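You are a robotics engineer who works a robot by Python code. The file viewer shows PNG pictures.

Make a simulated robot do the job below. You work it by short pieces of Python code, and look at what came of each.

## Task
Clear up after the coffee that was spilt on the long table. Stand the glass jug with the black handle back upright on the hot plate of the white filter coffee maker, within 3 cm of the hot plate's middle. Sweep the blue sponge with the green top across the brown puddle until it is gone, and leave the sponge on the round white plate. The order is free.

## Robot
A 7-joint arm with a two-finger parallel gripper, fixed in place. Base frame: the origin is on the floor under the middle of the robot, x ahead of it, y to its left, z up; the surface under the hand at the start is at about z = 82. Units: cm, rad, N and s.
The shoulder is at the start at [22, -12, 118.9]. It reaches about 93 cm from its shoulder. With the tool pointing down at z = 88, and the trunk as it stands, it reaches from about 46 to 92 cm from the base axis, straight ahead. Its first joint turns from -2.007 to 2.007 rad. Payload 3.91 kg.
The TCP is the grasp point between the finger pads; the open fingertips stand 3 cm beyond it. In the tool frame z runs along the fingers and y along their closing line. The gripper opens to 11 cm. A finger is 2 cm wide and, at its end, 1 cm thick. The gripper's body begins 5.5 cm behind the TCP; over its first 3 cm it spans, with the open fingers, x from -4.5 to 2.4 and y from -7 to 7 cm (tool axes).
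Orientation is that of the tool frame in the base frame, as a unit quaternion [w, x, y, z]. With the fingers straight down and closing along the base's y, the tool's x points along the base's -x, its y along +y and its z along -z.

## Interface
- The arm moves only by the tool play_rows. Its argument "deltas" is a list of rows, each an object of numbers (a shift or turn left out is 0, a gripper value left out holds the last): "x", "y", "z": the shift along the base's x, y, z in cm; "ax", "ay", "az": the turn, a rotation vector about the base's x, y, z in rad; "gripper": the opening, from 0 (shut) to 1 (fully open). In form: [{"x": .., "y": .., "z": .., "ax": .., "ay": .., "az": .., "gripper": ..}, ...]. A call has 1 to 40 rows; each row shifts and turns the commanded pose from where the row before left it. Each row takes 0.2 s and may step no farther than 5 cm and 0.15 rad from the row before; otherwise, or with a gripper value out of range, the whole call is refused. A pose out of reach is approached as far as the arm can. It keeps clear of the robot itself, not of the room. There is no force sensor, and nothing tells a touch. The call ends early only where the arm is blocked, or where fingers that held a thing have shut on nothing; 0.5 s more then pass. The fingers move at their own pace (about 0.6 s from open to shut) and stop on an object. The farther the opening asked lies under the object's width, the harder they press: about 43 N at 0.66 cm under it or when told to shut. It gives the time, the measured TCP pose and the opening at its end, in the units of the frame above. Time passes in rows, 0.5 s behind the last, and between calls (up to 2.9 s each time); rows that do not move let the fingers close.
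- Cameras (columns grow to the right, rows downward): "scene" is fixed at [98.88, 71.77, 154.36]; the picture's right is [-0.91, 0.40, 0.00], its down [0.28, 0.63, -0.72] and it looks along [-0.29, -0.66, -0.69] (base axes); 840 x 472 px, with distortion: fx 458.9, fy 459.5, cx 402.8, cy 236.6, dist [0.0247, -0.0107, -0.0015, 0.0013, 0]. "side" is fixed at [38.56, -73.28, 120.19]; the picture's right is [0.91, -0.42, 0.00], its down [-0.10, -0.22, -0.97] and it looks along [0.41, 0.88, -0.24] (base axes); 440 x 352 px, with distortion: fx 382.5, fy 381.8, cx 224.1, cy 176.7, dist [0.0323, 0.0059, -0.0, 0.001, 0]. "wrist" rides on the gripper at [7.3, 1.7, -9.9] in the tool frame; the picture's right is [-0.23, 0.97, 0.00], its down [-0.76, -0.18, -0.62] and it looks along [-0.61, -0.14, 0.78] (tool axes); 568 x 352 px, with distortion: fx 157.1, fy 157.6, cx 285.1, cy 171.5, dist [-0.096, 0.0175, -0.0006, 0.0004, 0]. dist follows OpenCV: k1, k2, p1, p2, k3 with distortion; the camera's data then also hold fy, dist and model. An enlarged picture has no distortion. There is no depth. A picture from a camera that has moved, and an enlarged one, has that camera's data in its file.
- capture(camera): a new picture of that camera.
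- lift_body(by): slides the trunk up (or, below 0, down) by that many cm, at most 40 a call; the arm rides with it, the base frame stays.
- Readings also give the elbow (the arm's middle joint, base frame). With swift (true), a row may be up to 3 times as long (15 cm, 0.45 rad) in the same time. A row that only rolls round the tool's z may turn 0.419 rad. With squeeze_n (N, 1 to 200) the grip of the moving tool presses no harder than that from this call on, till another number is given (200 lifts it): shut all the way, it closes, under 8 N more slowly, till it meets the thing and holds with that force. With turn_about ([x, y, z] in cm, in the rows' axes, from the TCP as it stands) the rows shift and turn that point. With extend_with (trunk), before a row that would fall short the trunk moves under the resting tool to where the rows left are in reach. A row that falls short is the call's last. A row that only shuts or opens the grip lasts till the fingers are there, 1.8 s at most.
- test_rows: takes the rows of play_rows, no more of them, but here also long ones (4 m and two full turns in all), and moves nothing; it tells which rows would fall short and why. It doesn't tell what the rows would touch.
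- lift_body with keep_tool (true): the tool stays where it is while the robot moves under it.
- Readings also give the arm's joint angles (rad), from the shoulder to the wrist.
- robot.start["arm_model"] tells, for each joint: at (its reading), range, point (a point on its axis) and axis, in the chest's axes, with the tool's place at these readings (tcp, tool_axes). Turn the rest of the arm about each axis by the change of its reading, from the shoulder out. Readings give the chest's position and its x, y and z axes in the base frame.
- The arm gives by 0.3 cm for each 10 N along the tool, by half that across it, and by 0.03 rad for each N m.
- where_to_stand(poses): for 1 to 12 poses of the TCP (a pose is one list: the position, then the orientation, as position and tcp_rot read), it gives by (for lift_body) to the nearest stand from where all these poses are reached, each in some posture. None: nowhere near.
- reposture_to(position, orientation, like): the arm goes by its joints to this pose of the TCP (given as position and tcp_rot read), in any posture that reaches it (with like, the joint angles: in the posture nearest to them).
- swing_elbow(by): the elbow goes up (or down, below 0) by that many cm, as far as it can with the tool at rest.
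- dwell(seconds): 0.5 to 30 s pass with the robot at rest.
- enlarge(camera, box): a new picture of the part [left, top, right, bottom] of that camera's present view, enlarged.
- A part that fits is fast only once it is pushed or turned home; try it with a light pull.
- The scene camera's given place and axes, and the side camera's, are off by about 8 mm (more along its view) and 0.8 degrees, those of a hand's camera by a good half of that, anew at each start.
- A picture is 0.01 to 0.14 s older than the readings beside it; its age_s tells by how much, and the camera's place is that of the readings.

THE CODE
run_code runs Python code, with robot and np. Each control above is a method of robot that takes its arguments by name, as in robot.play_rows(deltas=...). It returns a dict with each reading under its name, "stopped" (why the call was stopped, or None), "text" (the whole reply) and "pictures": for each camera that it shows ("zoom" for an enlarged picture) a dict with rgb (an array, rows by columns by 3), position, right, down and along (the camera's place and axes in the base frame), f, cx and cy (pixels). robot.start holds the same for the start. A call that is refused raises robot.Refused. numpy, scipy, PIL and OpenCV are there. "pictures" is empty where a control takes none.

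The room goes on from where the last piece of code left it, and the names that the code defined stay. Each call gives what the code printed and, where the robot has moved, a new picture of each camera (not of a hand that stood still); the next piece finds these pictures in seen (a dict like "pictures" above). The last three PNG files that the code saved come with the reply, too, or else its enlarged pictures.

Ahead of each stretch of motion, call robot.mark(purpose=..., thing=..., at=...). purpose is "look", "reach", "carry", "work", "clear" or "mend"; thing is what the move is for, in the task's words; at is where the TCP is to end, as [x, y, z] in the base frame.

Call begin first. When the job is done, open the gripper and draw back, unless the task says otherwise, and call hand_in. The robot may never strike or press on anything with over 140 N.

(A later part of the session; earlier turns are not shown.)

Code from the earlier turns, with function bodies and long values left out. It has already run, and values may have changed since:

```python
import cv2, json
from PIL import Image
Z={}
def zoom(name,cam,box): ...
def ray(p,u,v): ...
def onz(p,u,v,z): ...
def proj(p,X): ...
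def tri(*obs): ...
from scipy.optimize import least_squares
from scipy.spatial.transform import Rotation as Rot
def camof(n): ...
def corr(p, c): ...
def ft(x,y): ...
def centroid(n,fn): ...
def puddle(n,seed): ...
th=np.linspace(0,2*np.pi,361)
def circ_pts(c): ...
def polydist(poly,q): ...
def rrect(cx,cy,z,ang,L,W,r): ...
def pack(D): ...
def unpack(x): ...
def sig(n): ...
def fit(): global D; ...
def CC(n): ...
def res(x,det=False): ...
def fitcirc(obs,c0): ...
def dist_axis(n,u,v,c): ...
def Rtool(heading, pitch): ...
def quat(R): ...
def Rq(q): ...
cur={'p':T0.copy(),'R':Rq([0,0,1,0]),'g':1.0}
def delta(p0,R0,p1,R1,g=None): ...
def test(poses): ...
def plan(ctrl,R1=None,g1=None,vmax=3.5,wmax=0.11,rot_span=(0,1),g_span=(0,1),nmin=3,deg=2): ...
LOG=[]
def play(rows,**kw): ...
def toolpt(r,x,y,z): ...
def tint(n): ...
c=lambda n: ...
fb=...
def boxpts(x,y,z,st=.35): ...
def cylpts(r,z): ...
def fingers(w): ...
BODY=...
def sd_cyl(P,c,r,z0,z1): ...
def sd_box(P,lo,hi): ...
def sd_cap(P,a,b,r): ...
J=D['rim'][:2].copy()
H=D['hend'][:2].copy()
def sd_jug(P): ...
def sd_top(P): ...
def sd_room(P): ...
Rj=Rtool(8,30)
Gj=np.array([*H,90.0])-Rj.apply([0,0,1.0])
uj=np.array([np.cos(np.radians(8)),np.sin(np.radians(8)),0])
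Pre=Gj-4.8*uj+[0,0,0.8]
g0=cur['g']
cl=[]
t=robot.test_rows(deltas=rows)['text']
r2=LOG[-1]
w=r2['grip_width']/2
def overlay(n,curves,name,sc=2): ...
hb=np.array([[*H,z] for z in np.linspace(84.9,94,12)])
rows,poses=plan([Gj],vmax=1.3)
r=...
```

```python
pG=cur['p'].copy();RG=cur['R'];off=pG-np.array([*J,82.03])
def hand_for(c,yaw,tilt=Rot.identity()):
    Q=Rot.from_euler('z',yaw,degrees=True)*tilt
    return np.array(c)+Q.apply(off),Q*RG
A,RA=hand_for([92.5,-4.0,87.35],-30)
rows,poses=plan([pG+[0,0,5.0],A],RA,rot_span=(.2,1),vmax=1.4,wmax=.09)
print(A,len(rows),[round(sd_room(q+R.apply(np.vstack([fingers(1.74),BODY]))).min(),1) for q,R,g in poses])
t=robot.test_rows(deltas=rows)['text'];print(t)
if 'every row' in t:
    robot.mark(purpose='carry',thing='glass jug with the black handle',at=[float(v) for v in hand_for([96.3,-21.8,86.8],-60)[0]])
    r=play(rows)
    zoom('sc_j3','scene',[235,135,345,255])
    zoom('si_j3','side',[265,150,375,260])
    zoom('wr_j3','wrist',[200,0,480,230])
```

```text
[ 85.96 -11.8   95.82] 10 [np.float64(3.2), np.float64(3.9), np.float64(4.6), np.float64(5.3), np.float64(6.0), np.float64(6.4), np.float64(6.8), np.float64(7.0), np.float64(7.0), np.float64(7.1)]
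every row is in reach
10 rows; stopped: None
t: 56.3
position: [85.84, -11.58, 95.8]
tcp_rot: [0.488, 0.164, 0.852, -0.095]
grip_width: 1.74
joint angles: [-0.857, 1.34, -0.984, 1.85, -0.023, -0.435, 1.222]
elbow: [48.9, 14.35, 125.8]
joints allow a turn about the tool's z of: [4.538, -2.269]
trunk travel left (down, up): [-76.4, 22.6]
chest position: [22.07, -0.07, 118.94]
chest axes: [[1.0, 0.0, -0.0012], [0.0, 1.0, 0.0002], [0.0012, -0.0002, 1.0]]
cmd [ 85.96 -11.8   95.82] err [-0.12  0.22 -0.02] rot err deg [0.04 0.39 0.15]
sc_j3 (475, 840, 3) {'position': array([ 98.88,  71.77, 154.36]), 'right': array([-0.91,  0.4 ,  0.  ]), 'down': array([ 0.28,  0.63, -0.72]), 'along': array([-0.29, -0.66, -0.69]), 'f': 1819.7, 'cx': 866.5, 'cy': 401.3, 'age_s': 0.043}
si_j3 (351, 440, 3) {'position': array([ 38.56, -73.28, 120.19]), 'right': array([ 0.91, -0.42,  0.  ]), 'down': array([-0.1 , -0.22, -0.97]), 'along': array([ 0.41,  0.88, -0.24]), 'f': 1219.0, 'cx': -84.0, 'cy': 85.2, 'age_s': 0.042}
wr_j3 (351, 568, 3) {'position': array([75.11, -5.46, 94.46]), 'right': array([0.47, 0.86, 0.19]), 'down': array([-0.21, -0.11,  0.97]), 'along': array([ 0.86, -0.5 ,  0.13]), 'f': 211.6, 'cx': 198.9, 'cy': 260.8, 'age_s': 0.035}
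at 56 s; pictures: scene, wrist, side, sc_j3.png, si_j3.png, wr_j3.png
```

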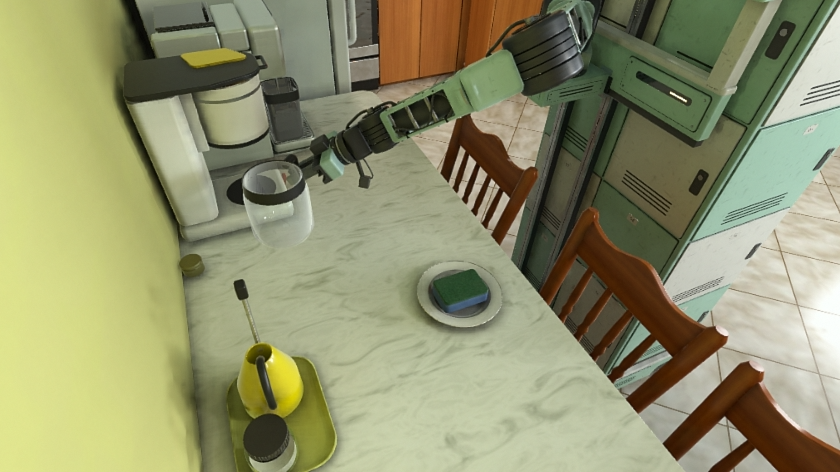

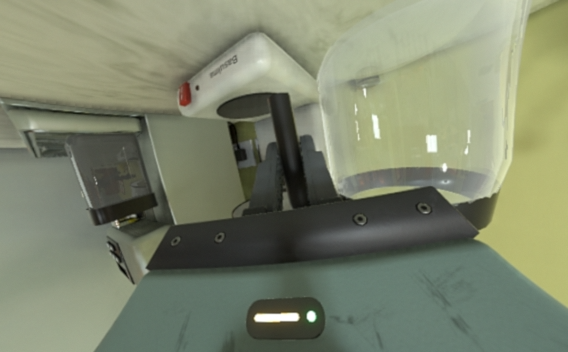

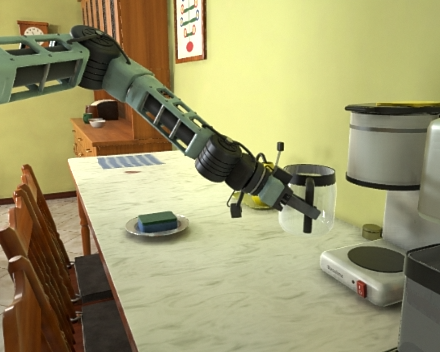

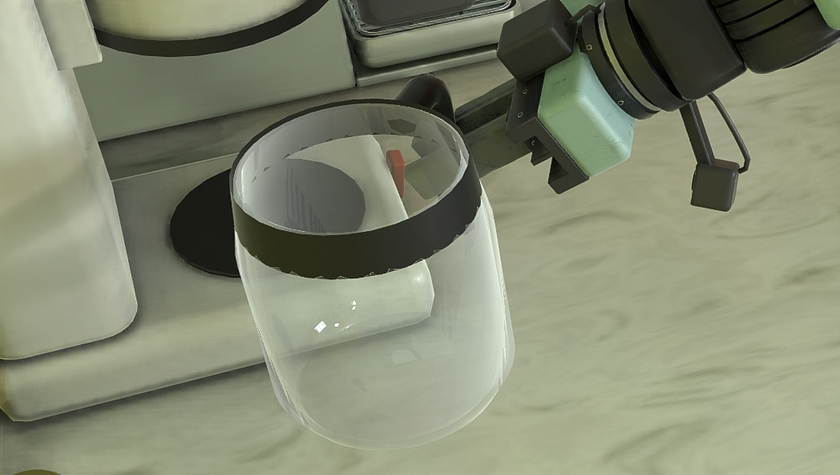

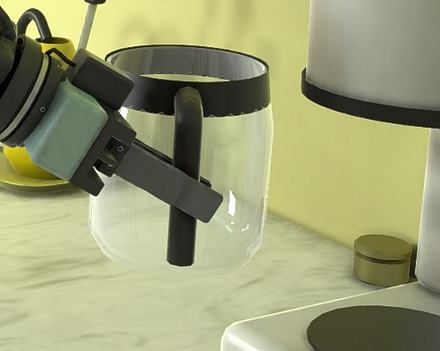

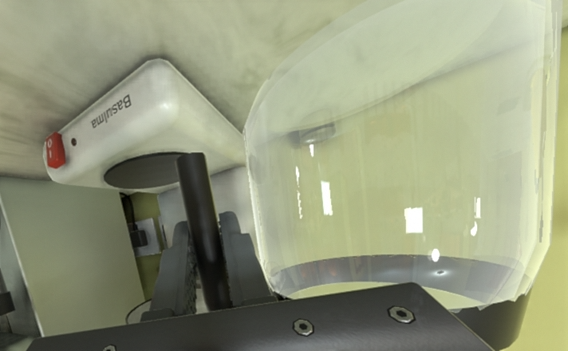

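```python
zoom('sc_r','scene',[235,150,315,225])
zoom('si_r','side',[283,155,358,215])
zoom('wr_u','wrist',[200,160,300,235])
```

```text
sc_r (475, 840, 3) {'position': array([ 98.88,  71.77, 154.36]), 'right': array([-0.91,  0.4 ,  0.  ]), 'down': array([ 0.28,  0.63, -0.72]), 'along': array([-0.29, -0.66, -0.69]), 'f': 2912.7, 'cx': 1229.5, 'cy': 547.3, 'age_s': 0.043}
si_r (351, 440, 3) {'position': array([ 38.56, -73.28, 120.19]), 'right': array([ 0.91, -0.42,  0.  ]), 'down': array([-0.1 , -0.22, -0.97]), 'along': array([ 0.41,  0.88, -0.24]), 'f': 2236.5, 'cx': -341.3, 'cy': 126.7, 'age_s': 0.042}
wr_u (351, 568, 3) {'position': array([75.11, -5.46, 94.46]), 'right': array([0.47, 0.86, 0.19]), 'down': array([-0.21, -0.11,  0.97]), 'along': array([ 0.86, -0.5 ,  0.13]), 'f': 706.3, 'cx': 450.0, 'cy': 52.8, 'age_s': 0.035}
at 56 s; pictures: sc_r.png, si_r.png, wr_u.png
```

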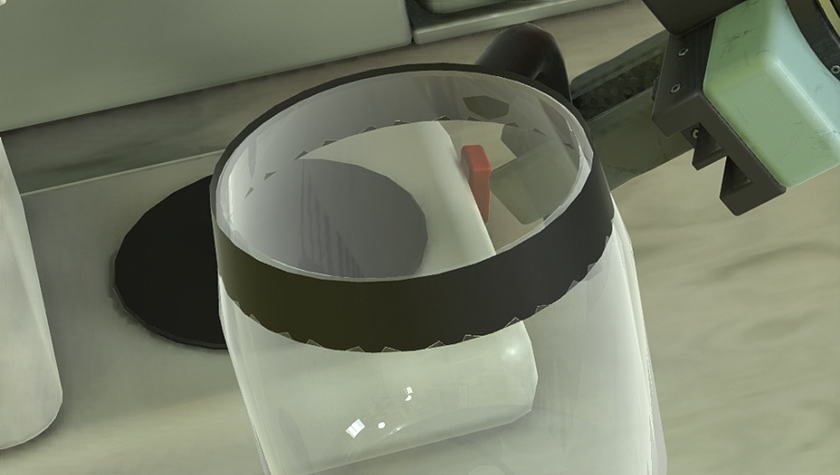

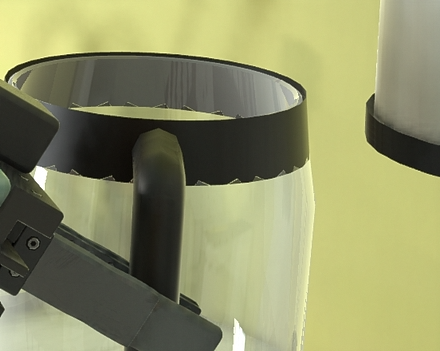

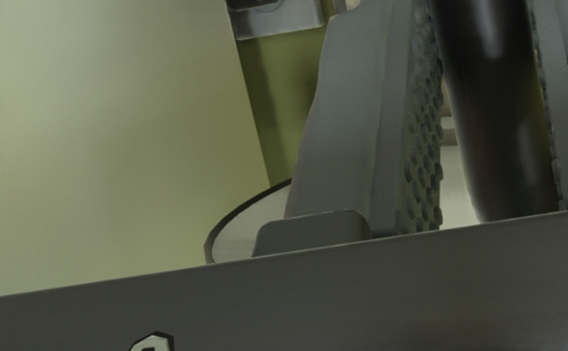

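```python
from scipy.ndimage import map_coordinates
def jugpts(x,r,h,ang=th):
    Q=Rot.from_rotvec([x[3],x[4],0]);return x[:3]+Q.apply(np.stack([r*np.cos(ang),r*np.sin(ang),np.full_like(ang,h)],1))
def rim_edges(n,x,srch=5):
    g=cv2.GaussianBlur(Z[n]['rgb'].astype(np.float32).mean(2),(0,0),.7);a=np.linspace(0,2*np.pi,120,endpoint=False)
    U=proj(CC(n),jugpts(x,5.7,0,a));T=np.roll(U,-1,0)-np.roll(U,1,0);T/=np.linalg.norm(T,axis=1)[:,None];N=np.stack([-T[:,1],T[:,0]],1);N*=np.sign(N[:,1:2]);out=[]
    s=np.arange(-srch,srch+.01,.25)
    for u,nn in zip(U,N):
        if nn[1]<.45: continue
        L=u+s[:,None]*nn;v=map_coordinates(g,[L[:,1],L[:,0]],order=1);dv=np.gradient(v);i=dv.argmin()
        if dv[i]<-3 and 1<i<len(s)-2: out.append(L[i])
    return np.array(out)
def fit_rim(names,x0,extra=None):
    x=np.array(x0,float)
    for srch in (14,7,4,3):
        E={n:rim_edges(n,x,srch) for n in names}
        f=lambda x:np.concatenate([polydist(proj(CC(n),jugpts(x,x[5],0)),E[n]) for n in names])
        r=least_squares(f,x,loss='cauchy');x=r.x
    print('rim centre',x[:3],'tilt deg',np.degrees(x[3:5]),'r',x[5].round(2),'n',[len(v) for v in E.values()],'med',np.median(abs(r.fun)).round(2));return x
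xs=fit_rim(['sc_h','si_jug'],[*D['rim'][:3],0,0,5.7])
xs2=fit_rim(['sc_j1','si_j1'],[*D['rim'][:3],0,0,5.7])
xn=fit_rim(['sc_r','si_r'],[92.3,-4.1,101.7,0.02,-0.01,5.7])
xn2=fit_rim(['sc_j3','si_j3'],xn)
print('handle end now',tri((CC('si_j3'),181,263),(CC('wr_j3'),190,156)), 'at start',D['hend'])
print('handle knee now',tri((CC('si_j3'),188,113),(CC('sc_r'),535,52)))
print('filter from wrist',[onz(CC('wr_u'),u,v,fb[2]) for u,v in [(290,179),(240,205),(205,243)]],[np.linalg.norm(onz(CC('wr_u'),u,v,fb[2])[:2]-fb[:2]).round(2) for u,v in [(290,179),(240,205),(205,243)]])
print('centre under filter',proj(CC('wr_u'),[[*fb[:2],z] for z in (102.5,101.5,100.5,99.5)]))
for n,o in [('sc_j3','o1.png'),('si_j3','o2.png'),('wr_j3','o3.png')]:
    overlay(n,[jugpts(xn,5.7,0)[::6],jugpts(xn,5.5,-14.15)[::6],circ_pts(fb)[::6],circ_pts(D['hot'])[::6]],o)
```

```text
rim centre [92.74  1.38 96.18] tilt deg [0.03 0.15] r 5.73 n [91, 107] med 0.32
rim centre [92.74  1.38 96.18] tilt deg [0.01 0.22] r 5.72 n [86, 97] med 0.21
rim centre [ 92.49  -4.07 101.56] tilt deg [1.09 0.25] r 5.73 n [82, 98] med 0.23
rim centre [ 92.5   -4.07 101.57] tilt deg [1.11 0.22] r 5.73 n [82, 98] med 0.19
handle end now (array([ 86.69, -11.99,  90.1 ]), [0.01, 0.01]) at start [91.8  -8.55 84.91]
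handle knee now (array([ 87.08, -11.17, 100.01]), [0.16, 0.16])
filter from wrist [array([ 97.72, -28.71, 102.49]), array([ 94.8 , -28.85, 102.49]), array([ 91.37, -27.09, 102.49])] [np.float64(7.01), np.float64(7.21), np.float64(7.29)]
centre under filter [[401.94 187.98]
 [396.39 162.95]
 [390.78 137.68]
 [385.12 112.16]]
at 56 s; pictures: o1.png, o2.png, o3.png
```

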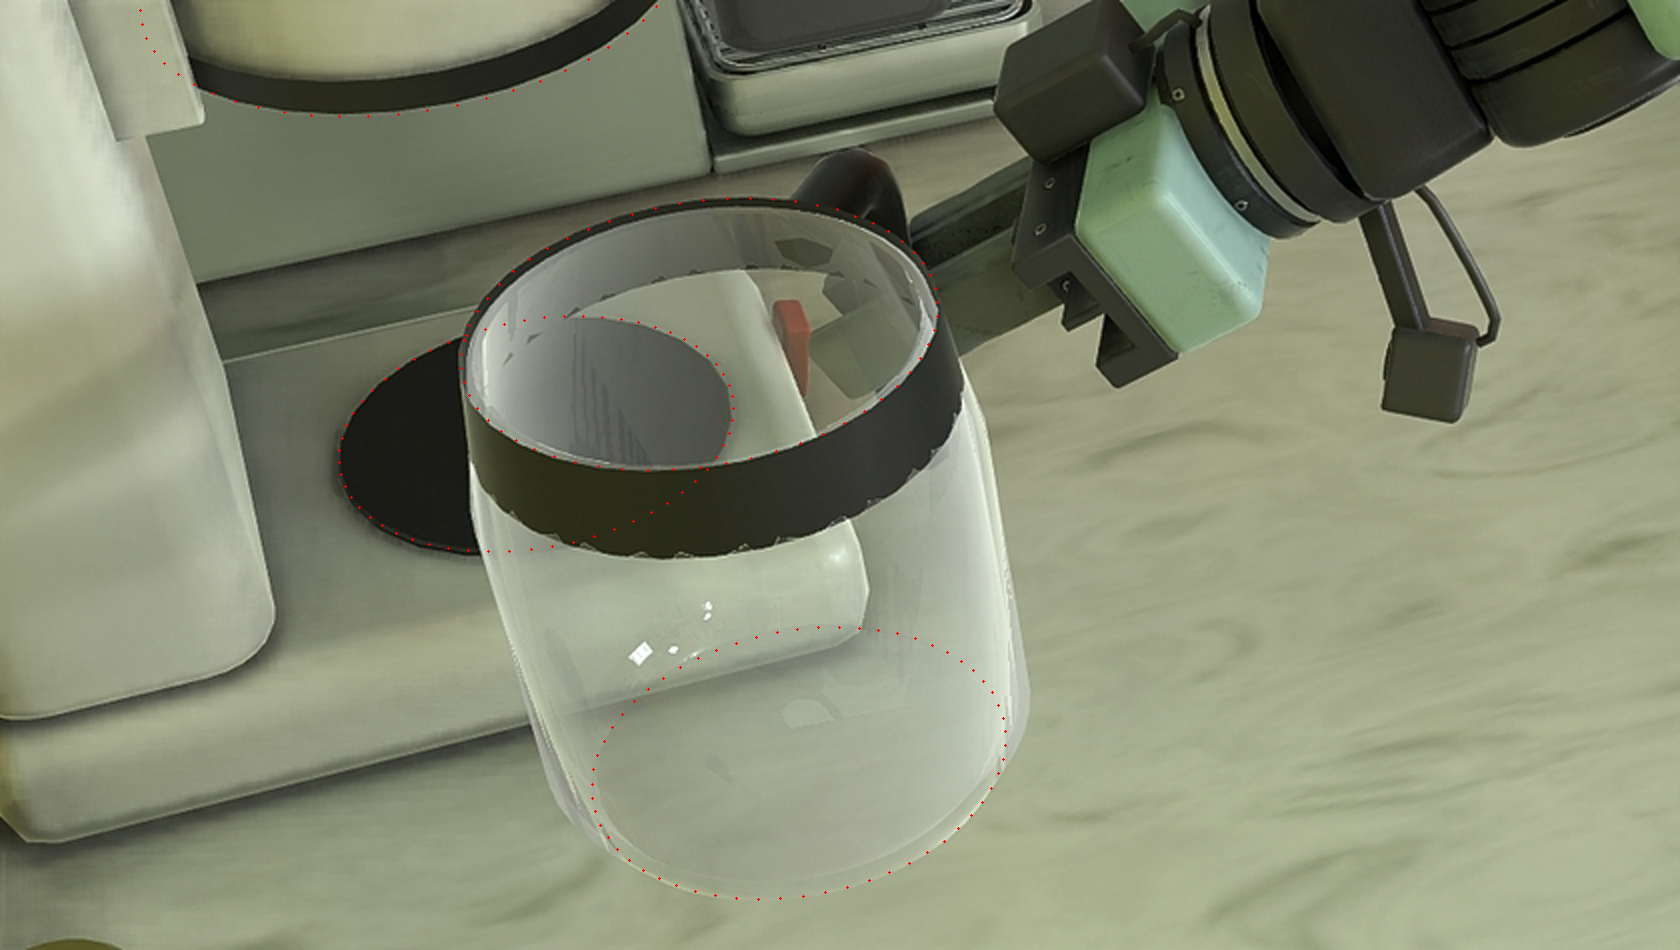

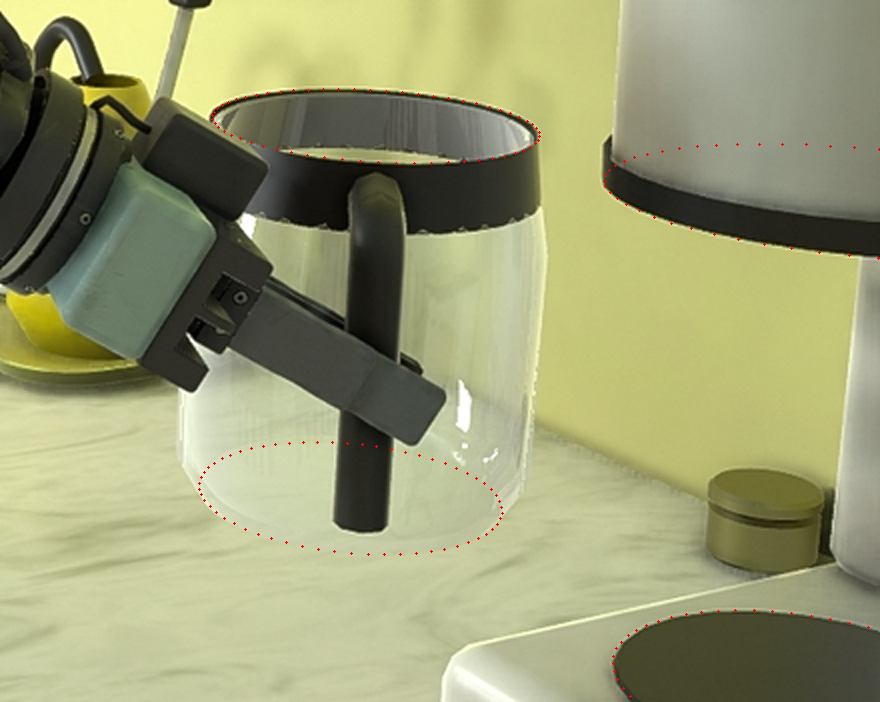

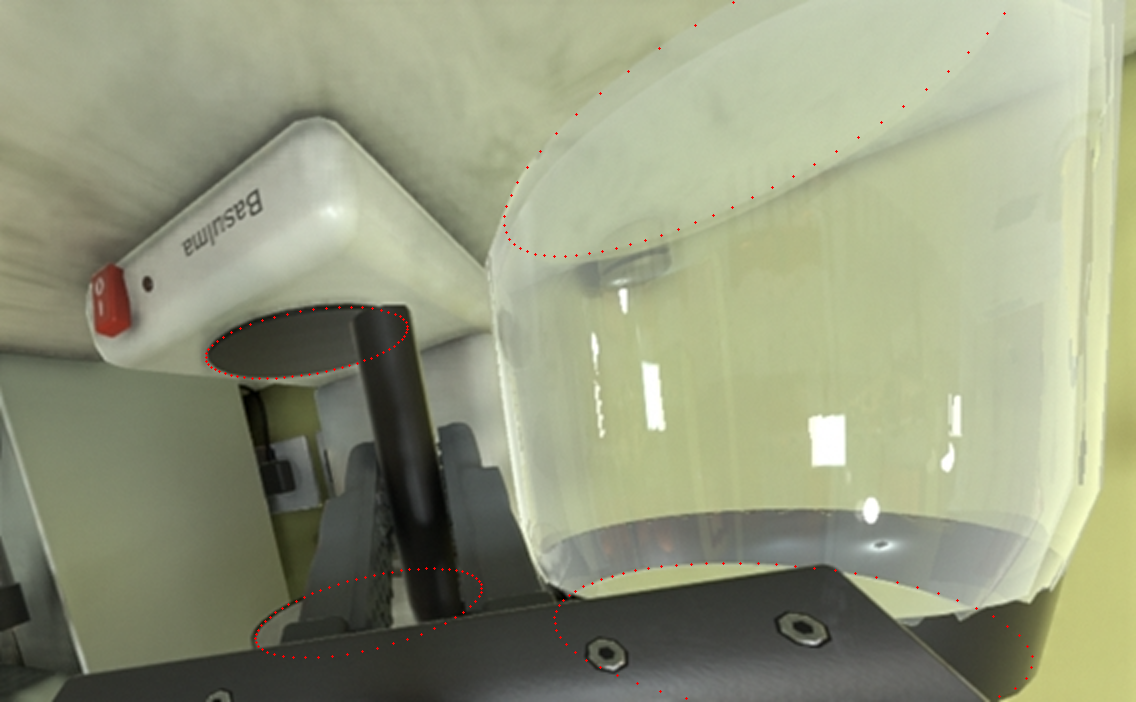

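```python
tl=Rot.from_rotvec([xn[3]-xs[3],xn[4]-xs[4],0]);bot=xn[:3]+tl.apply([0,0,-14.15]);print('bottom',bot)
pA=cur['p'].copy();RA=cur['R']
def hand2(c,yaw,lev=1.0):
    Q=Rot.from_euler('z',yaw,degrees=True)*Rot.from_rotvec(-lev*tl.as_rotvec())
    return np.array(c)+Q.apply(pA-bot),Q*RA
tgt=np.array([96.3,-21.8,87.4]);trk=[]
for u in np.linspace(0,1,11):
    q,R=hand2(bot+(tgt-bot)*u,-30*min(1,u/.7),min(1,u*4))
    Xs=np.array([[*fb[:2],z] for z in (102.5,101.5)]);Xn=pA+(RA*R.inv()).apply(Xs-q);trk.append(Xn)
    print(round(u,1),q,round(sd_room(q+R.apply(np.vstack([fingers(1.74),BODY]))).min(),2),proj(CC('wr_j3'),Xn)[1])
overlay('wr_j3',trk,'o3.png')
print(test([hand2(bot+(tgt-bot)*.5,-21),hand2(tgt,-30)]))
```

```text
bottom [92.47 -3.8  87.42]
0.0 [ 85.96 -11.8   95.82] 7.08 [182.84 293.8 ]
0.1 [ 85.76 -13.03  95.87] 7.11 [199.4  290.08]
0.2 [ 85.61 -14.22  95.93] 7.15 [215.54 287.25]
0.3 [ 85.51 -15.4   95.95] 7.17 [231.94 285.65]
0.4 [ 85.46 -16.57  95.95] 6.91 [248.87 285.17]
0.5 [ 85.45 -17.72  95.95] 6.38 [266.11 285.45]
0.6 [ 85.49 -18.84  95.95] 5.56 [283.88 286.61]
0.7 [ 85.58 -19.93  95.94] 4.75 [302.45 288.82]
0.8 [ 85.96 -21.73  95.94] 3.67 [319.45 293.16]
0.9 [ 86.35 -23.53  95.94] 2.58 [340.08 298.43]
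1.0 [ 86.73 -25.33  95.94] 1.91 [365.66 304.97]
every row is in reach
at 56 s; pictures: scene, wrist, side, o3.png
```

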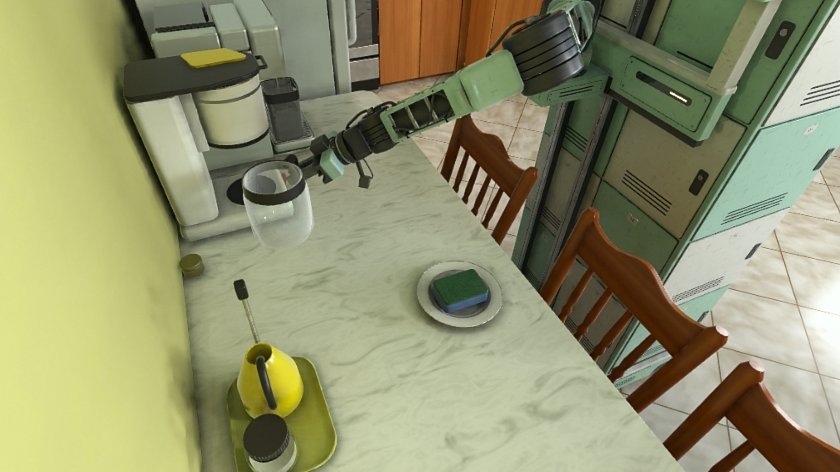

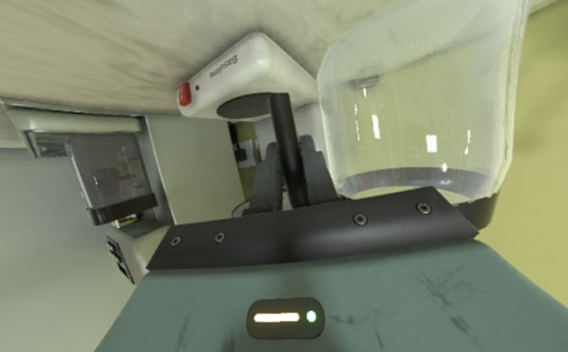

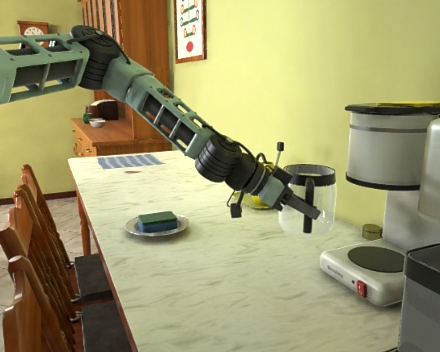

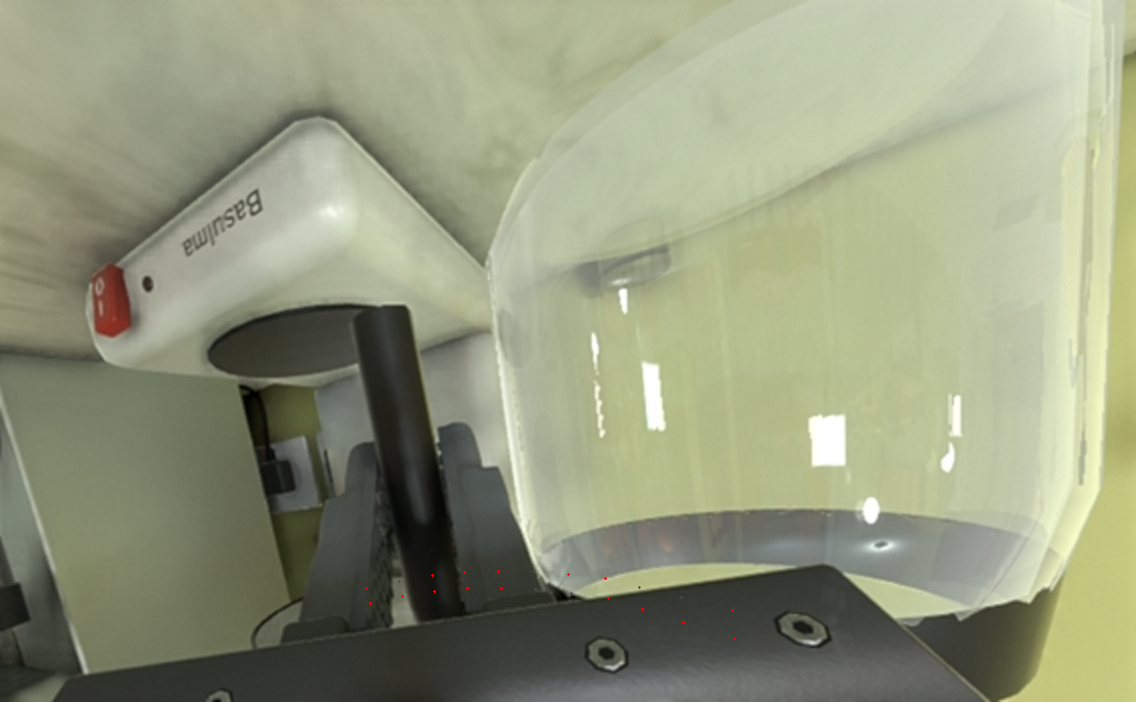

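```python
def along(u): return hand2(bot+(tgt-bot)*u,-30*min(1,u/.7),min(1,u*4))
def rows_to(ps):
    p,R=cur['p'],cur['R'];rows=[]
    for q,Q in ps: rows.append(delta(p,R,q,Q));p,R=q,Q
    return rows
r=play(rows_to([along(u) for u in (.03,.075,.105)]))
zoom('wr_u','wrist',[245,175,315,225])
print(proj(CC('wr_u'),[[*fb[:2],z] for z in (102.5,101.5,100.5,99.5)]))
overlay('wr_u',[np.array([[*fb[:2],z] for z in (102.5,101.5)]),circ_pts(fb)[::4]],'o1.png')
```

```text
3 rows; stopped: None
t: 57.4
position: [85.57, -13.05, 95.91]
tcp_rot: [0.487, 0.198, 0.843, -0.117]
grip_width: 1.74
joint angles: [-0.862, 1.356, -1.0, 1.841, 0.026, -0.37, 1.232]
elbow: [49.4, 14.63, 125.19]
joints allow a turn about the tool's z of: [4.538, -2.443]
trunk travel left (down, up): [-76.4, 22.6]
chest position: [22.07, -0.07, 118.94]
chest axes: [[1.0, 0.0, -0.0012], [0.0, 1.0, 0.0001], [0.0012, -0.0001, 1.0]]
cmd [ 85.75 -13.09  95.88] err [-0.18  0.04  0.03] rot err deg [ 0.18  0.04 -0.08]
wr_u (351, 568, 3) {'position': array([75.38, -5.98, 94.5 ]), 'right': array([0.54, 0.82, 0.19]), 'down': array([-0.22, -0.08,  0.97]), 'along': array([ 0.81, -0.56,  0.14]), 'f': 1085.3, 'cx': 320.3, 'cy': -24.4, 'age_s': 0.047}
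[[333.69 155.73]
 [325.55 116.8 ]
 [317.34  77.44]
 [309.03  37.67]]
at 57 s; pictures: scene, wrist, side, wr_u.png, o1.png
```

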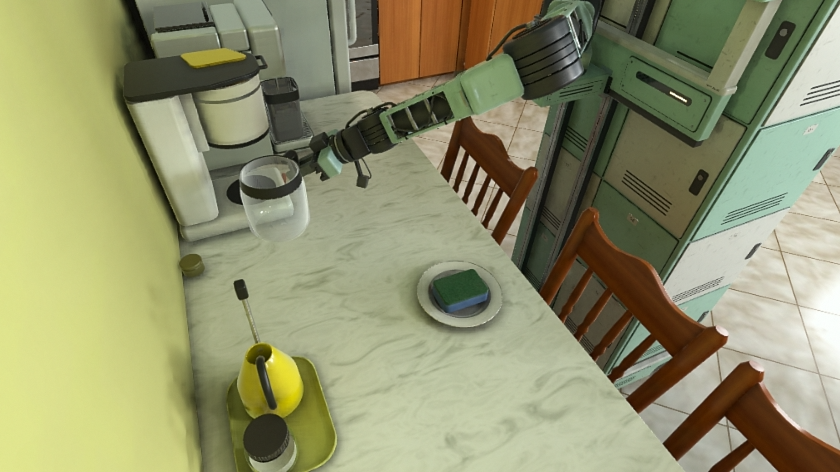

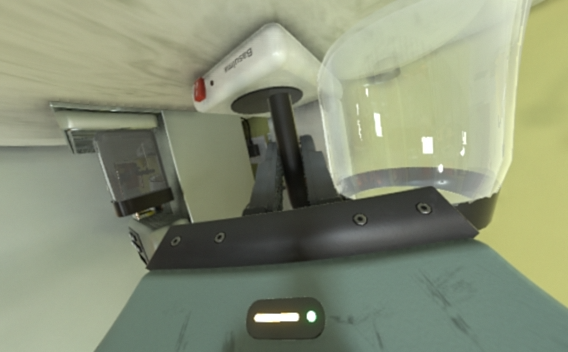

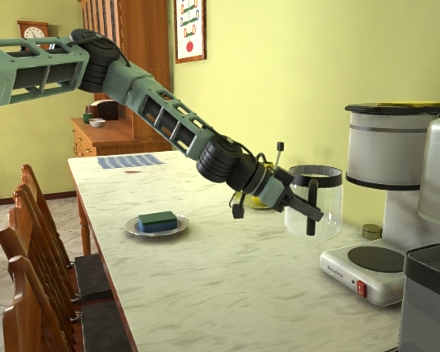

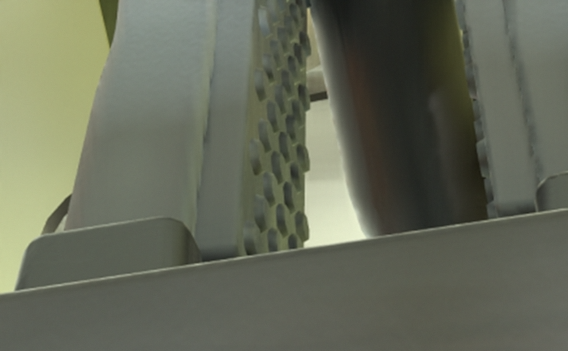

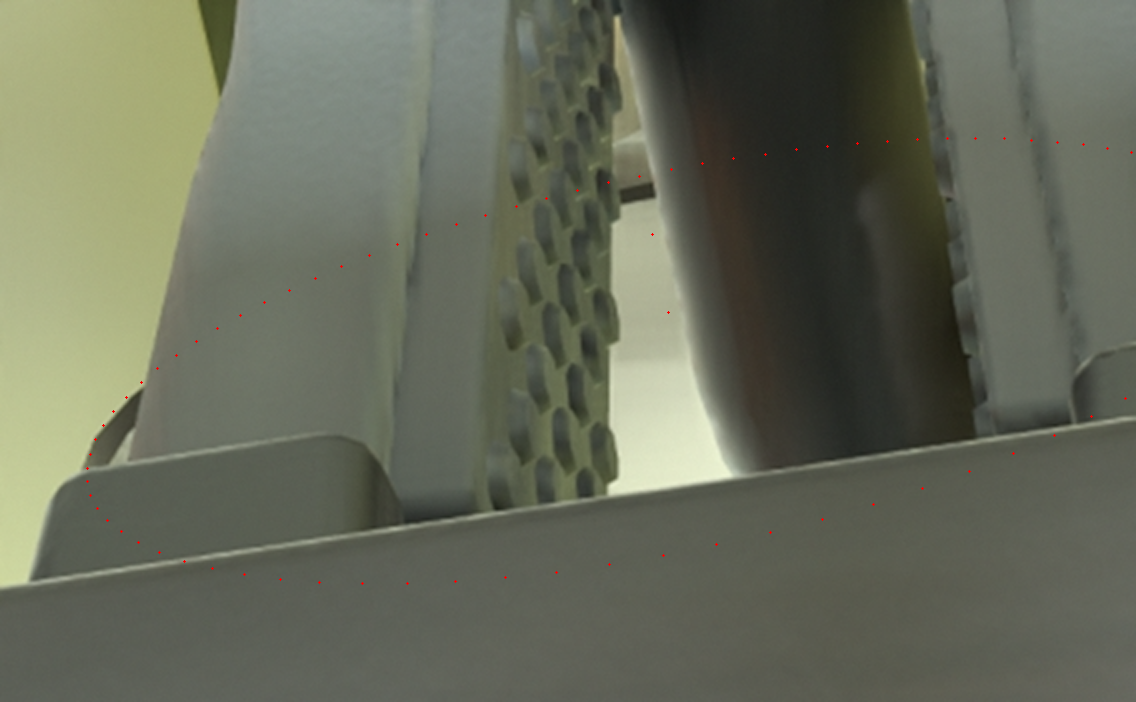

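```python
n=17;tt=(np.arange(n)+.5)/n;v=np.sin(np.pi/2*np.minimum(1,np.minimum(tt/.25,(1-tt)/.4)));U=.105+.895*np.cumsum(v)/v.sum()
rows=rows_to([along(u) for u in U])
t=robot.test_rows(deltas=rows)['text'];print(t)
if 'every row' in t:
    robot.mark(purpose='carry',thing='glass jug with the black handle',at=[float(v) for v in along(1)[0]-[0,0,.65]])
    r=play(rows)
    zoom('sc_j4','scene',[195,110,320,225])
    zoom('si_j4','side',[320,170,430,290])
    zoom('wr_j4','wrist',[240,0,540,230])
```

```text
every row is in reach
17 rows; stopped: None
t: 61.1
position: [86.66, -25.28, 96.01]
tcp_rot: [0.447, 0.376, 0.78, -0.226]
grip_width: 1.74
joint angles: [-0.679, 1.431, -1.063, 1.623, 0.173, 0.04, 1.271]
elbow: [53.67, 9.5, 122.37]
joints allow a turn about the tool's z of: [2.793, -5.76]
trunk travel left (down, up): [-76.4, 22.6]
chest position: [22.08, -0.09, 118.94]
chest axes: [[1.0, 0.0, -0.0013], [0.0, 1.0, 0.0003], [0.0013, -0.0003, 1.0]]
cmd [ 86.73 -25.33  95.94] err [-0.07  0.05  0.07] rot err deg [ 0.32  0.24 -0.02]
sc_j4 (475, 840, 3) {'position': array([ 98.88,  71.77, 154.36]), 'right': array([-0.91,  0.4 ,  0.  ]), 'down': array([ 0.28,  0.63, -0.72]), 'along': array([-0.29, -0.66, -0.69]), 'f': 1899.8, 'cx': 1019.7, 'cy': 521.6, 'age_s': 0.041}
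si_j4 (351, 440, 3) {'position': array([ 38.56, -73.28, 120.19]), 'right': array([ 0.91, -0.42,  0.  ]), 'down': array([-0.1 , -0.22, -0.97]), 'along': array([ 0.41,  0.88, -0.24]), 'f': 1122.0, 'cx': -212.8, 'cy': 19.5, 'age_s': 0.041}
wr_j4 (351, 568, 3) {'position': array([ 80.54, -14.52,  94.58]), 'right': array([0.84, 0.51, 0.18]), 'down': array([-0.23,  0.03,  0.97]), 'along': array([ 0.49, -0.86,  0.14]), 'f': 211.2, 'cx': 123.6, 'cy': 261.5, 'age_s': 0.033}
at 61 s; pictures: scene, wrist, side, sc_j4.png, si_j4.png, wr_j4.png
```

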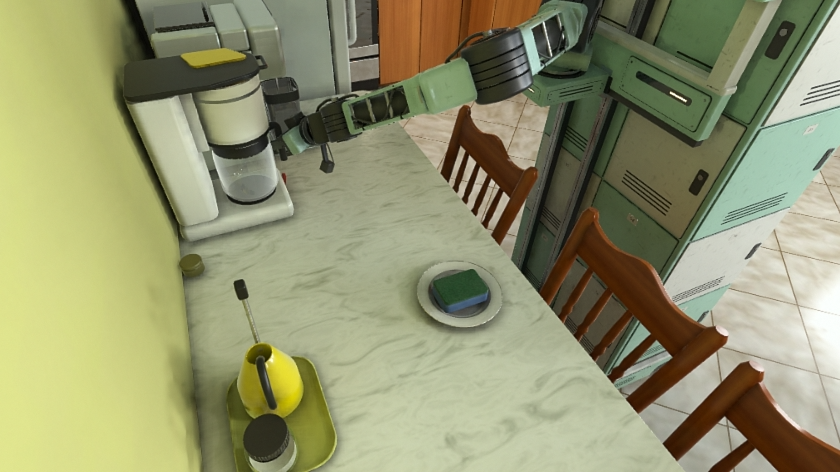

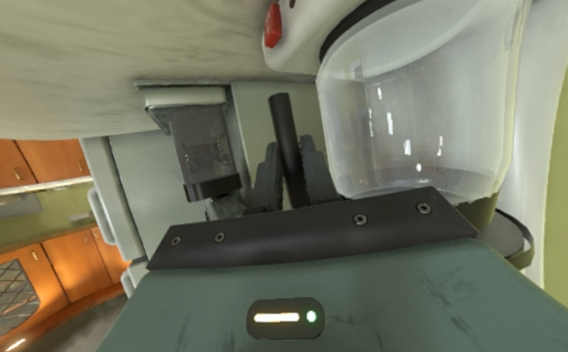

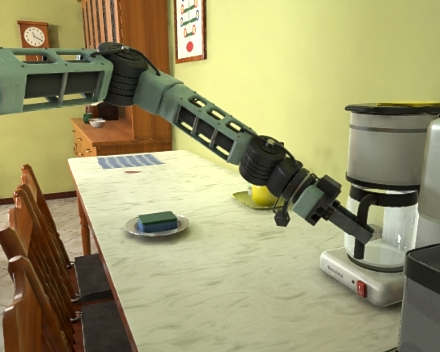

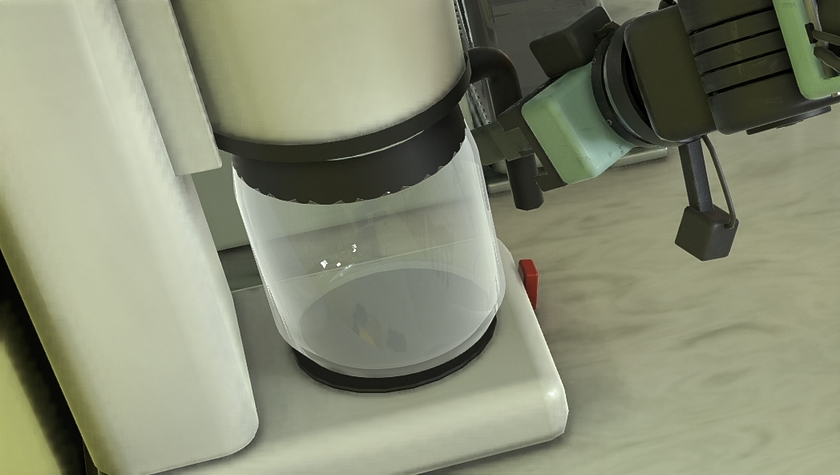

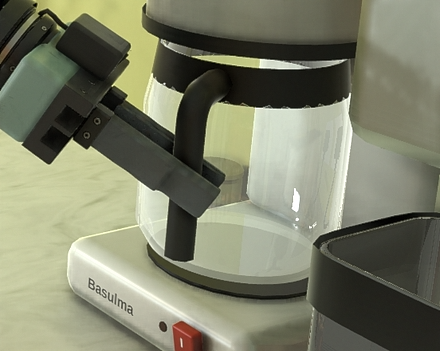

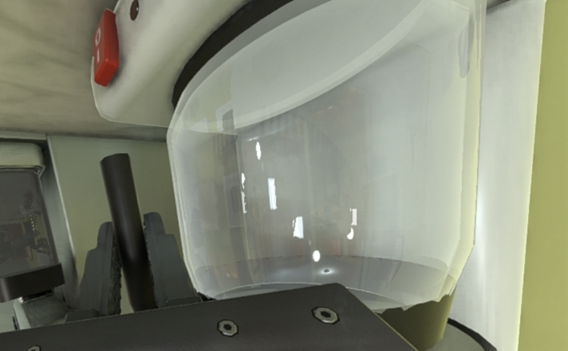

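```python
r=play([{'z':-.2},{'z':-.27},{'z':-.17},{'z':-.08}])
zoom('sc_j5','scene',[195,110,320,225])
zoom('si_j5','side',[320,170,430,290])
zoom('wr_j5','wrist',[240,0,540,230])
```

```text
4 rows; stopped: None
t: 62.3
position: [86.61, -25.14, 95.33]
tcp_rot: [0.449, 0.374, 0.779, -0.226]
grip_width: 1.74
joint angles: [-0.682, 1.452, -1.066, 1.616, 0.183, 0.038, 1.279]
elbow: [53.66, 9.3, 121.65]
joints allow a turn about the tool's z of: [2.793, -5.76]
trunk travel left (down, up): [-76.4, 22.6]
chest position: [22.06, -0.08, 118.95]
chest axes: [[1.0, 0.0, -0.0012], [0.0, 1.0, 0.0003], [0.0012, -0.0003, 1.0]]
cmd [ 86.73 -25.33  95.22] err [-0.12  0.19  0.11] rot err deg [0.1  0.06 0.17]
sc_j5 (475, 840, 3) {'position': array([ 98.88,  71.77, 154.36]), 'right': array([-0.91,  0.4 ,  0.  ]), 'down': array([ 0.28,  0.63, -0.72]), 'along': array([-0.29, -0.66, -0.69]), 'f': 1899.8, 'cx': 1019.7, 'cy': 521.6, 'age_s': 0.02}
si_j5 (351, 440, 3) {'position': array([ 38.56, -73.28, 120.19]), 'right': array([ 0.91, -0.42,  0.  ]), 'down': array([-0.1 , -0.22, -0.97]), 'along': array([ 0.41,  0.88, -0.24]), 'f': 1122.0, 'cx': -212.8, 'cy': 19.5, 'age_s': 0.053}
wr_j5 (351, 568, 3) {'position': array([ 80.48, -14.56,  93.8 ]), 'right': array([0.84, 0.51, 0.18]), 'down': array([-0.23,  0.03,  0.97]), 'along': array([ 0.49, -0.86,  0.14]), 'f': 211.2, 'cx': 123.6, 'cy': 261.5, 'age_s': 0.045}
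at 62 s; pictures: scene, wrist, side, sc_j5.png, si_j5.png, wr_j5.png
```

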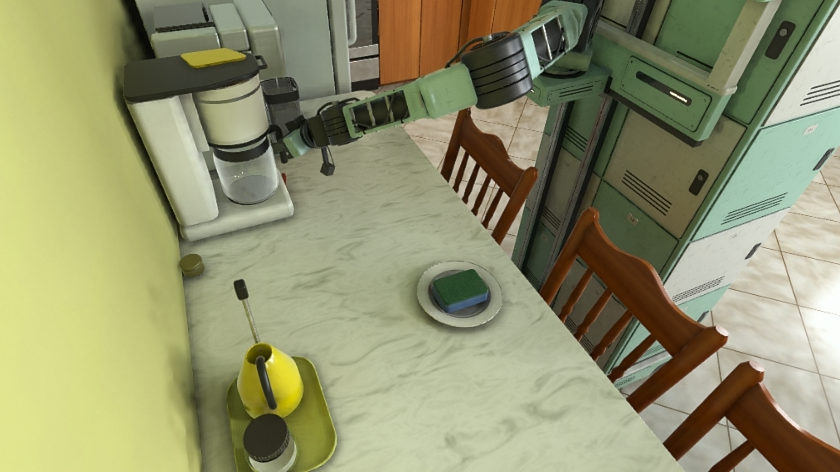

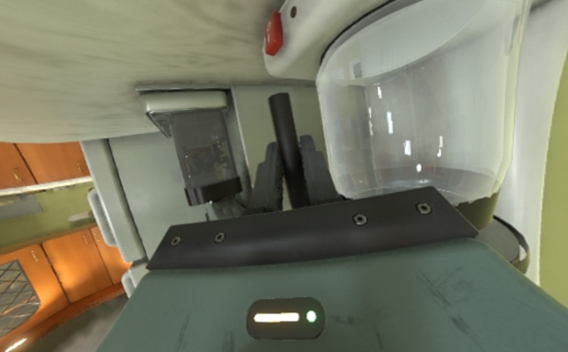

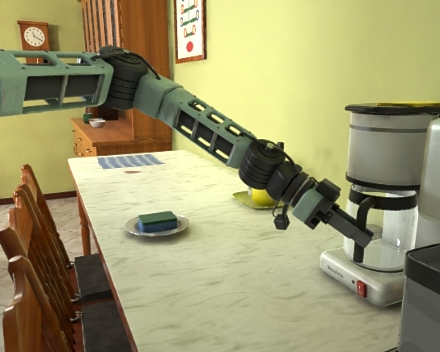

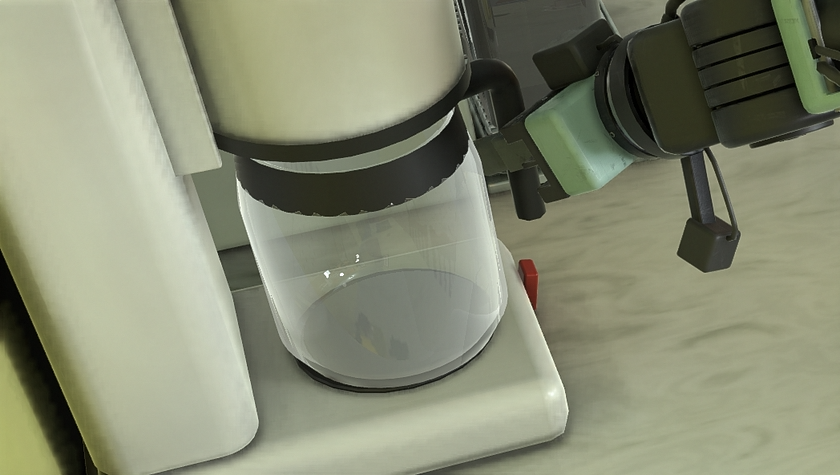

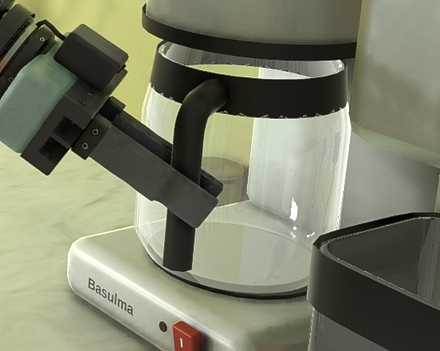

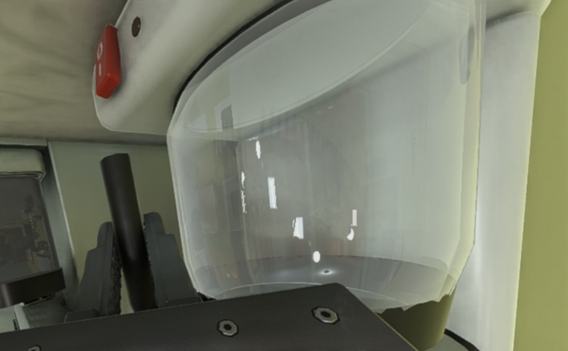

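```python
ub=cur['R'].apply([0,0,1]);ub[2]=0;ub/=np.linalg.norm(ub)
End=np.array([73.0,-15.0,102.0])
g0=cur['g'];cur['g']=0.28
rows,poses=plan([cur['p']-6*ub+[0,0,.6],cur['p']-11*ub+[0,0,2],End],g1=1.0,g_span=(.55,.95),vmax=2.2)
cur['g']=g0
Jn=np.array([96.2,-21.7]);Hn=(cur['p']+cur['R'].apply([0,0,1.0]))[:2];cl=[]
for q,R,g in poses:
    A=q+R.apply(np.vstack([fingers(11*g),BODY]));cl.append([*q,g,sd_cyl(A,Jn,6.4,86.8,101).min(),sd_cap(A,[*Hn,89.7],[*Hn,99],.87).min(),sd_room(A).min()])
cl=np.array(cl);print(cl)
t=robot.test_rows(deltas=rows)['text'];print(t)
if 'every row' in t and cl[:,4:].min()>.3:
    robot.mark(purpose='clear',thing='glass jug with the black handle',at=[float(v) for v in End])
    r=play([{'gripper':0.28}])
    r=play(rows)
    zoom('sc_e1','scene',[110,30,330,250])
    zoom('si_e1','side',[315,230,425,315])
    zoom('sc_e2','scene',[380,205,520,335])
```

```text
[[ 86.41 -24.9   95.27   0.28   0.77   0.65   2.72]
 [ 85.52 -23.75  95.43   0.28   0.98   0.65   3.37]
 [ 84.31 -22.17  95.68   0.28   1.7    1.43   4.75]
 [ 83.07 -20.55  95.99   0.28   2.83   3.2    6.45]
 [ 81.83 -18.93  96.4    0.28   4.23   5.13   7.47]
 [ 80.44 -17.61  97.13   0.28   5.88   6.97   8.02]
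 [ 78.84 -16.77  98.13   0.42   7.22   8.6    8.34]
 [ 77.18 -16.14  99.2    0.61   8.45  10.12   8.84]
 [ 75.56 -15.64 100.27   0.8    9.66  11.52   9.56]
 [ 74.21 -15.29 101.18   0.95  10.66  12.69  10.31]
 [ 73.31 -15.07 101.79   1.    11.45  13.45  10.98]
 [ 73.   -15.   102.     1.    11.76  13.71  11.27]]
every row is in reach
1 rows; stopped: None
t: 63.3
position: [86.65, -25.11, 95.3]
tcp_rot: [0.448, 0.374, 0.78, -0.226]
grip_width: 3.04
joint angles: [-0.682, 1.452, -1.065, 1.614, 0.183, 0.038, 1.278]
elbow: [53.73, 9.46, 121.73]
joints allow a turn about the tool's z of: [2.793, -5.76]
trunk travel left (down, up): [-76.4, 22.6]
chest position: [22.06, -0.08, 118.94]
chest axes: [[1.0, 0.0, -0.0012], [0.0, 1.0, 0.0003], [0.0012, -0.0003, 1.0]]
cmd [ 86.73 -25.33  95.22] err [-0.08  0.22  0.08] rot err deg [0.17 0.2  0.19]
12 rows; stopped: None
t: 66.2
position: [72.86, -14.84, 102.1]
tcp_rot: [0.448, 0.373, 0.78, -0.228]
grip_width: 11.02
joint angles: [-1.141, 1.272, -1.145, 2.119, 0.225, 0.017, 1.279]
elbow: [40.43, 20.38, 128.8]
joints allow a turn about the tool's z of: [2.967, -6.283]
trunk travel left (down, up): [-76.4, 22.6]
chest position: [22.03, -0.05, 118.95]
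chest axes: [[1.0, 0.0, -0.0009], [0.0, 1.0, 0.0], [0.0009, 0.0, 1.0]]
cmd [ 73. -15. 102.] err [-0.14  0.16  0.1 ] rot err deg [-0.06  0.31  0.17]
sc_e1 (475, 840, 3) {'position': array([ 98.88,  71.77, 154.36]), 'right': array([-0.91,  0.4 ,  0.  ]), 'down': array([ 0.28,  0.63, -0.72]), 'along': array([-0.29, -0.66, -0.69]), 'f': 996.6, 'cx': 814.8, 'cy': 445.0, 'age_s': 0.022}
si_e1 (351, 440, 3) {'position': array([ 38.56, -73.28, 120.19]), 'right': array([ 0.91, -0.42,  0.  ]), 'down': array([-0.1 , -0.22, -0.97]), 'along': array([ 0.41,  0.88, -0.24]), 'f': 1552.0, 'cx': -366.1, 'cy': -211.1, 'age_s': 0.021}
sc_e2 (475, 840, 3) {'position': array([ 98.88,  71.77, 154.36]), 'right': array([-0.91,  0.4 ,  0.  ]), 'down': array([ 0.28,  0.63, -0.72]), 'along': array([-0.29, -0.66, -0.69]), 'f': 1678.2, 'cx': 247.8, 'cy': 115.2, 'age_s': 0.022}
at 66 s; pictures: scene, wrist, side, sc_e1.png, si_e1.png, sc_e2.png
```

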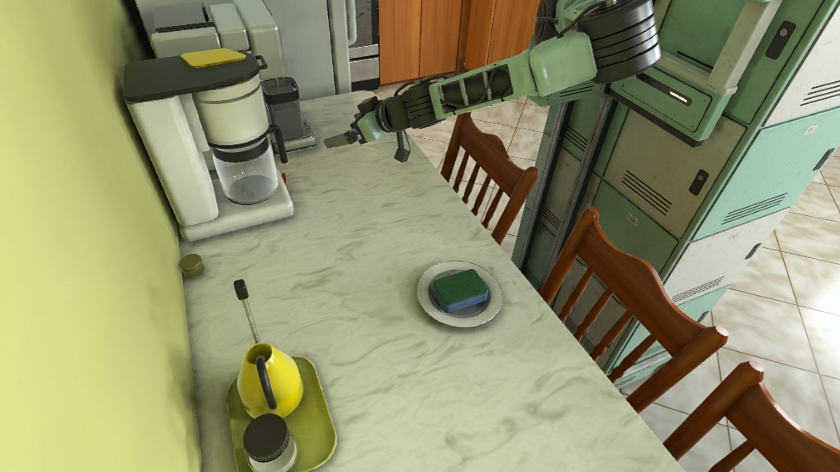

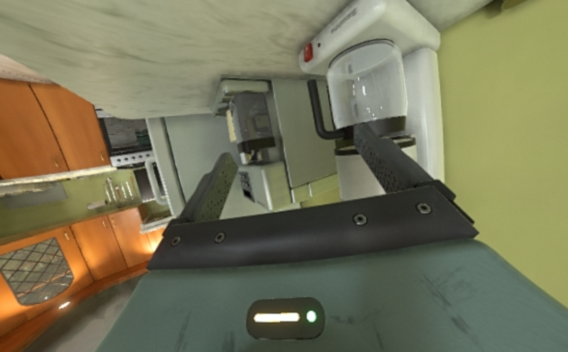

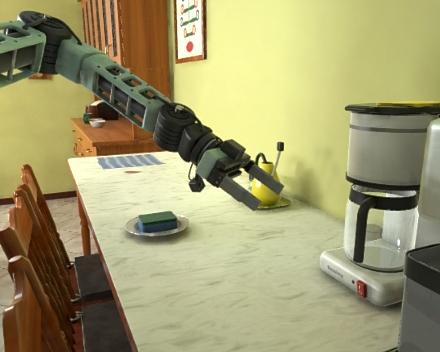

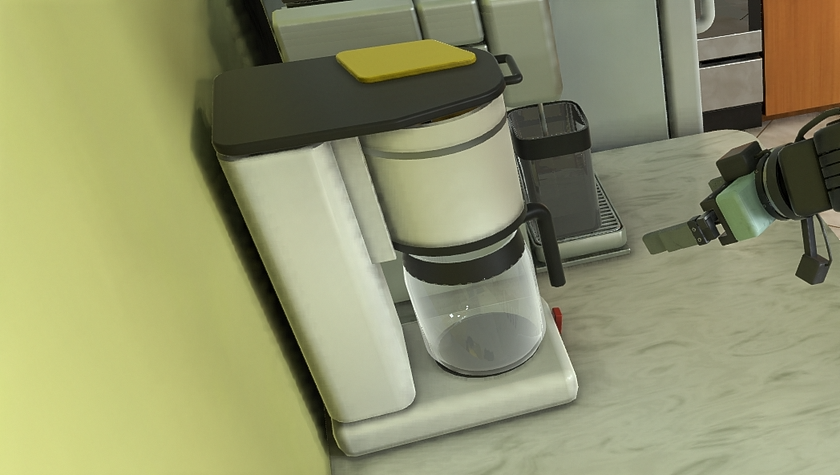

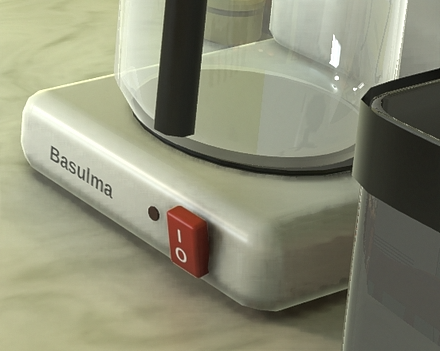

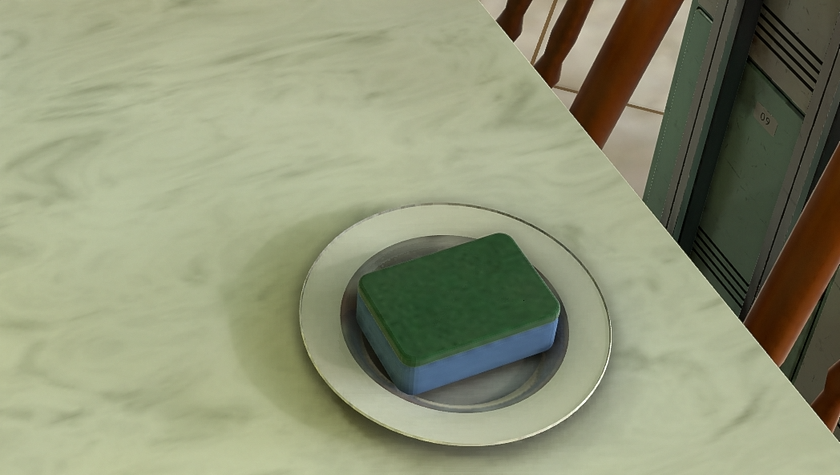

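```python
zoom('sc_e3','scene',[195,110,320,225]);zoom('si_e3','side',[320,170,430,290])
xe=fit_rim(['sc_e3','si_e3'],[96.2,-21.7,100.95,0,0,5.73])
print('offset from the hot plate middle',np.linalg.norm(xe[:2]-D['hot'][:2]))
zoom('sc_e4','scene',[360,195,460,265])
Image.fromarray(tint('sc_e4')).save('tint.png')
overlay('sc_e3',[jugpts(xe,5.73,0)[::6],circ_pts(D['hot'])[::6]],'o1.png',sc=1)
```

```text
sc_e3 (475, 840, 3) {'position': array([ 98.88,  71.77, 154.36]), 'right': array([-0.91,  0.4 ,  0.  ]), 'down': array([ 0.28,  0.63, -0.72]), 'along': array([-0.29, -0.66, -0.69]), 'f': 1899.8, 'cx': 1019.7, 'cy': 521.6, 'age_s': 0.022}
si_e3 (351, 440, 3) {'position': array([ 38.56, -73.28, 120.19]), 'right': array([ 0.91, -0.42,  0.  ]), 'down': array([-0.1 , -0.22, -0.97]), 'along': array([ 0.41,  0.88, -0.24]), 'f': 1122.0, 'cx': -212.8, 'cy': 19.5, 'age_s': 0.021}
rim centre [ 96.26 -21.66 100.96] tilt deg [ 0.49 -0.17] r 5.69 n [44, 68] med 0.27
offset from the hot plate middle 0.3175283169044712
sc_e4 (475, 840, 3) {'position': array([ 98.88,  71.77, 154.36]), 'right': array([-0.91,  0.4 ,  0.  ]), 'down': array([ 0.28,  0.63, -0.72]), 'along': array([-0.29, -0.66, -0.69]), 'f': 3116.1, 'cx': 371.3, 'cy': 281.8, 'age_s': 0.022}
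at 66 s; pictures: sc_e4.png, tint.png, o1.png
```

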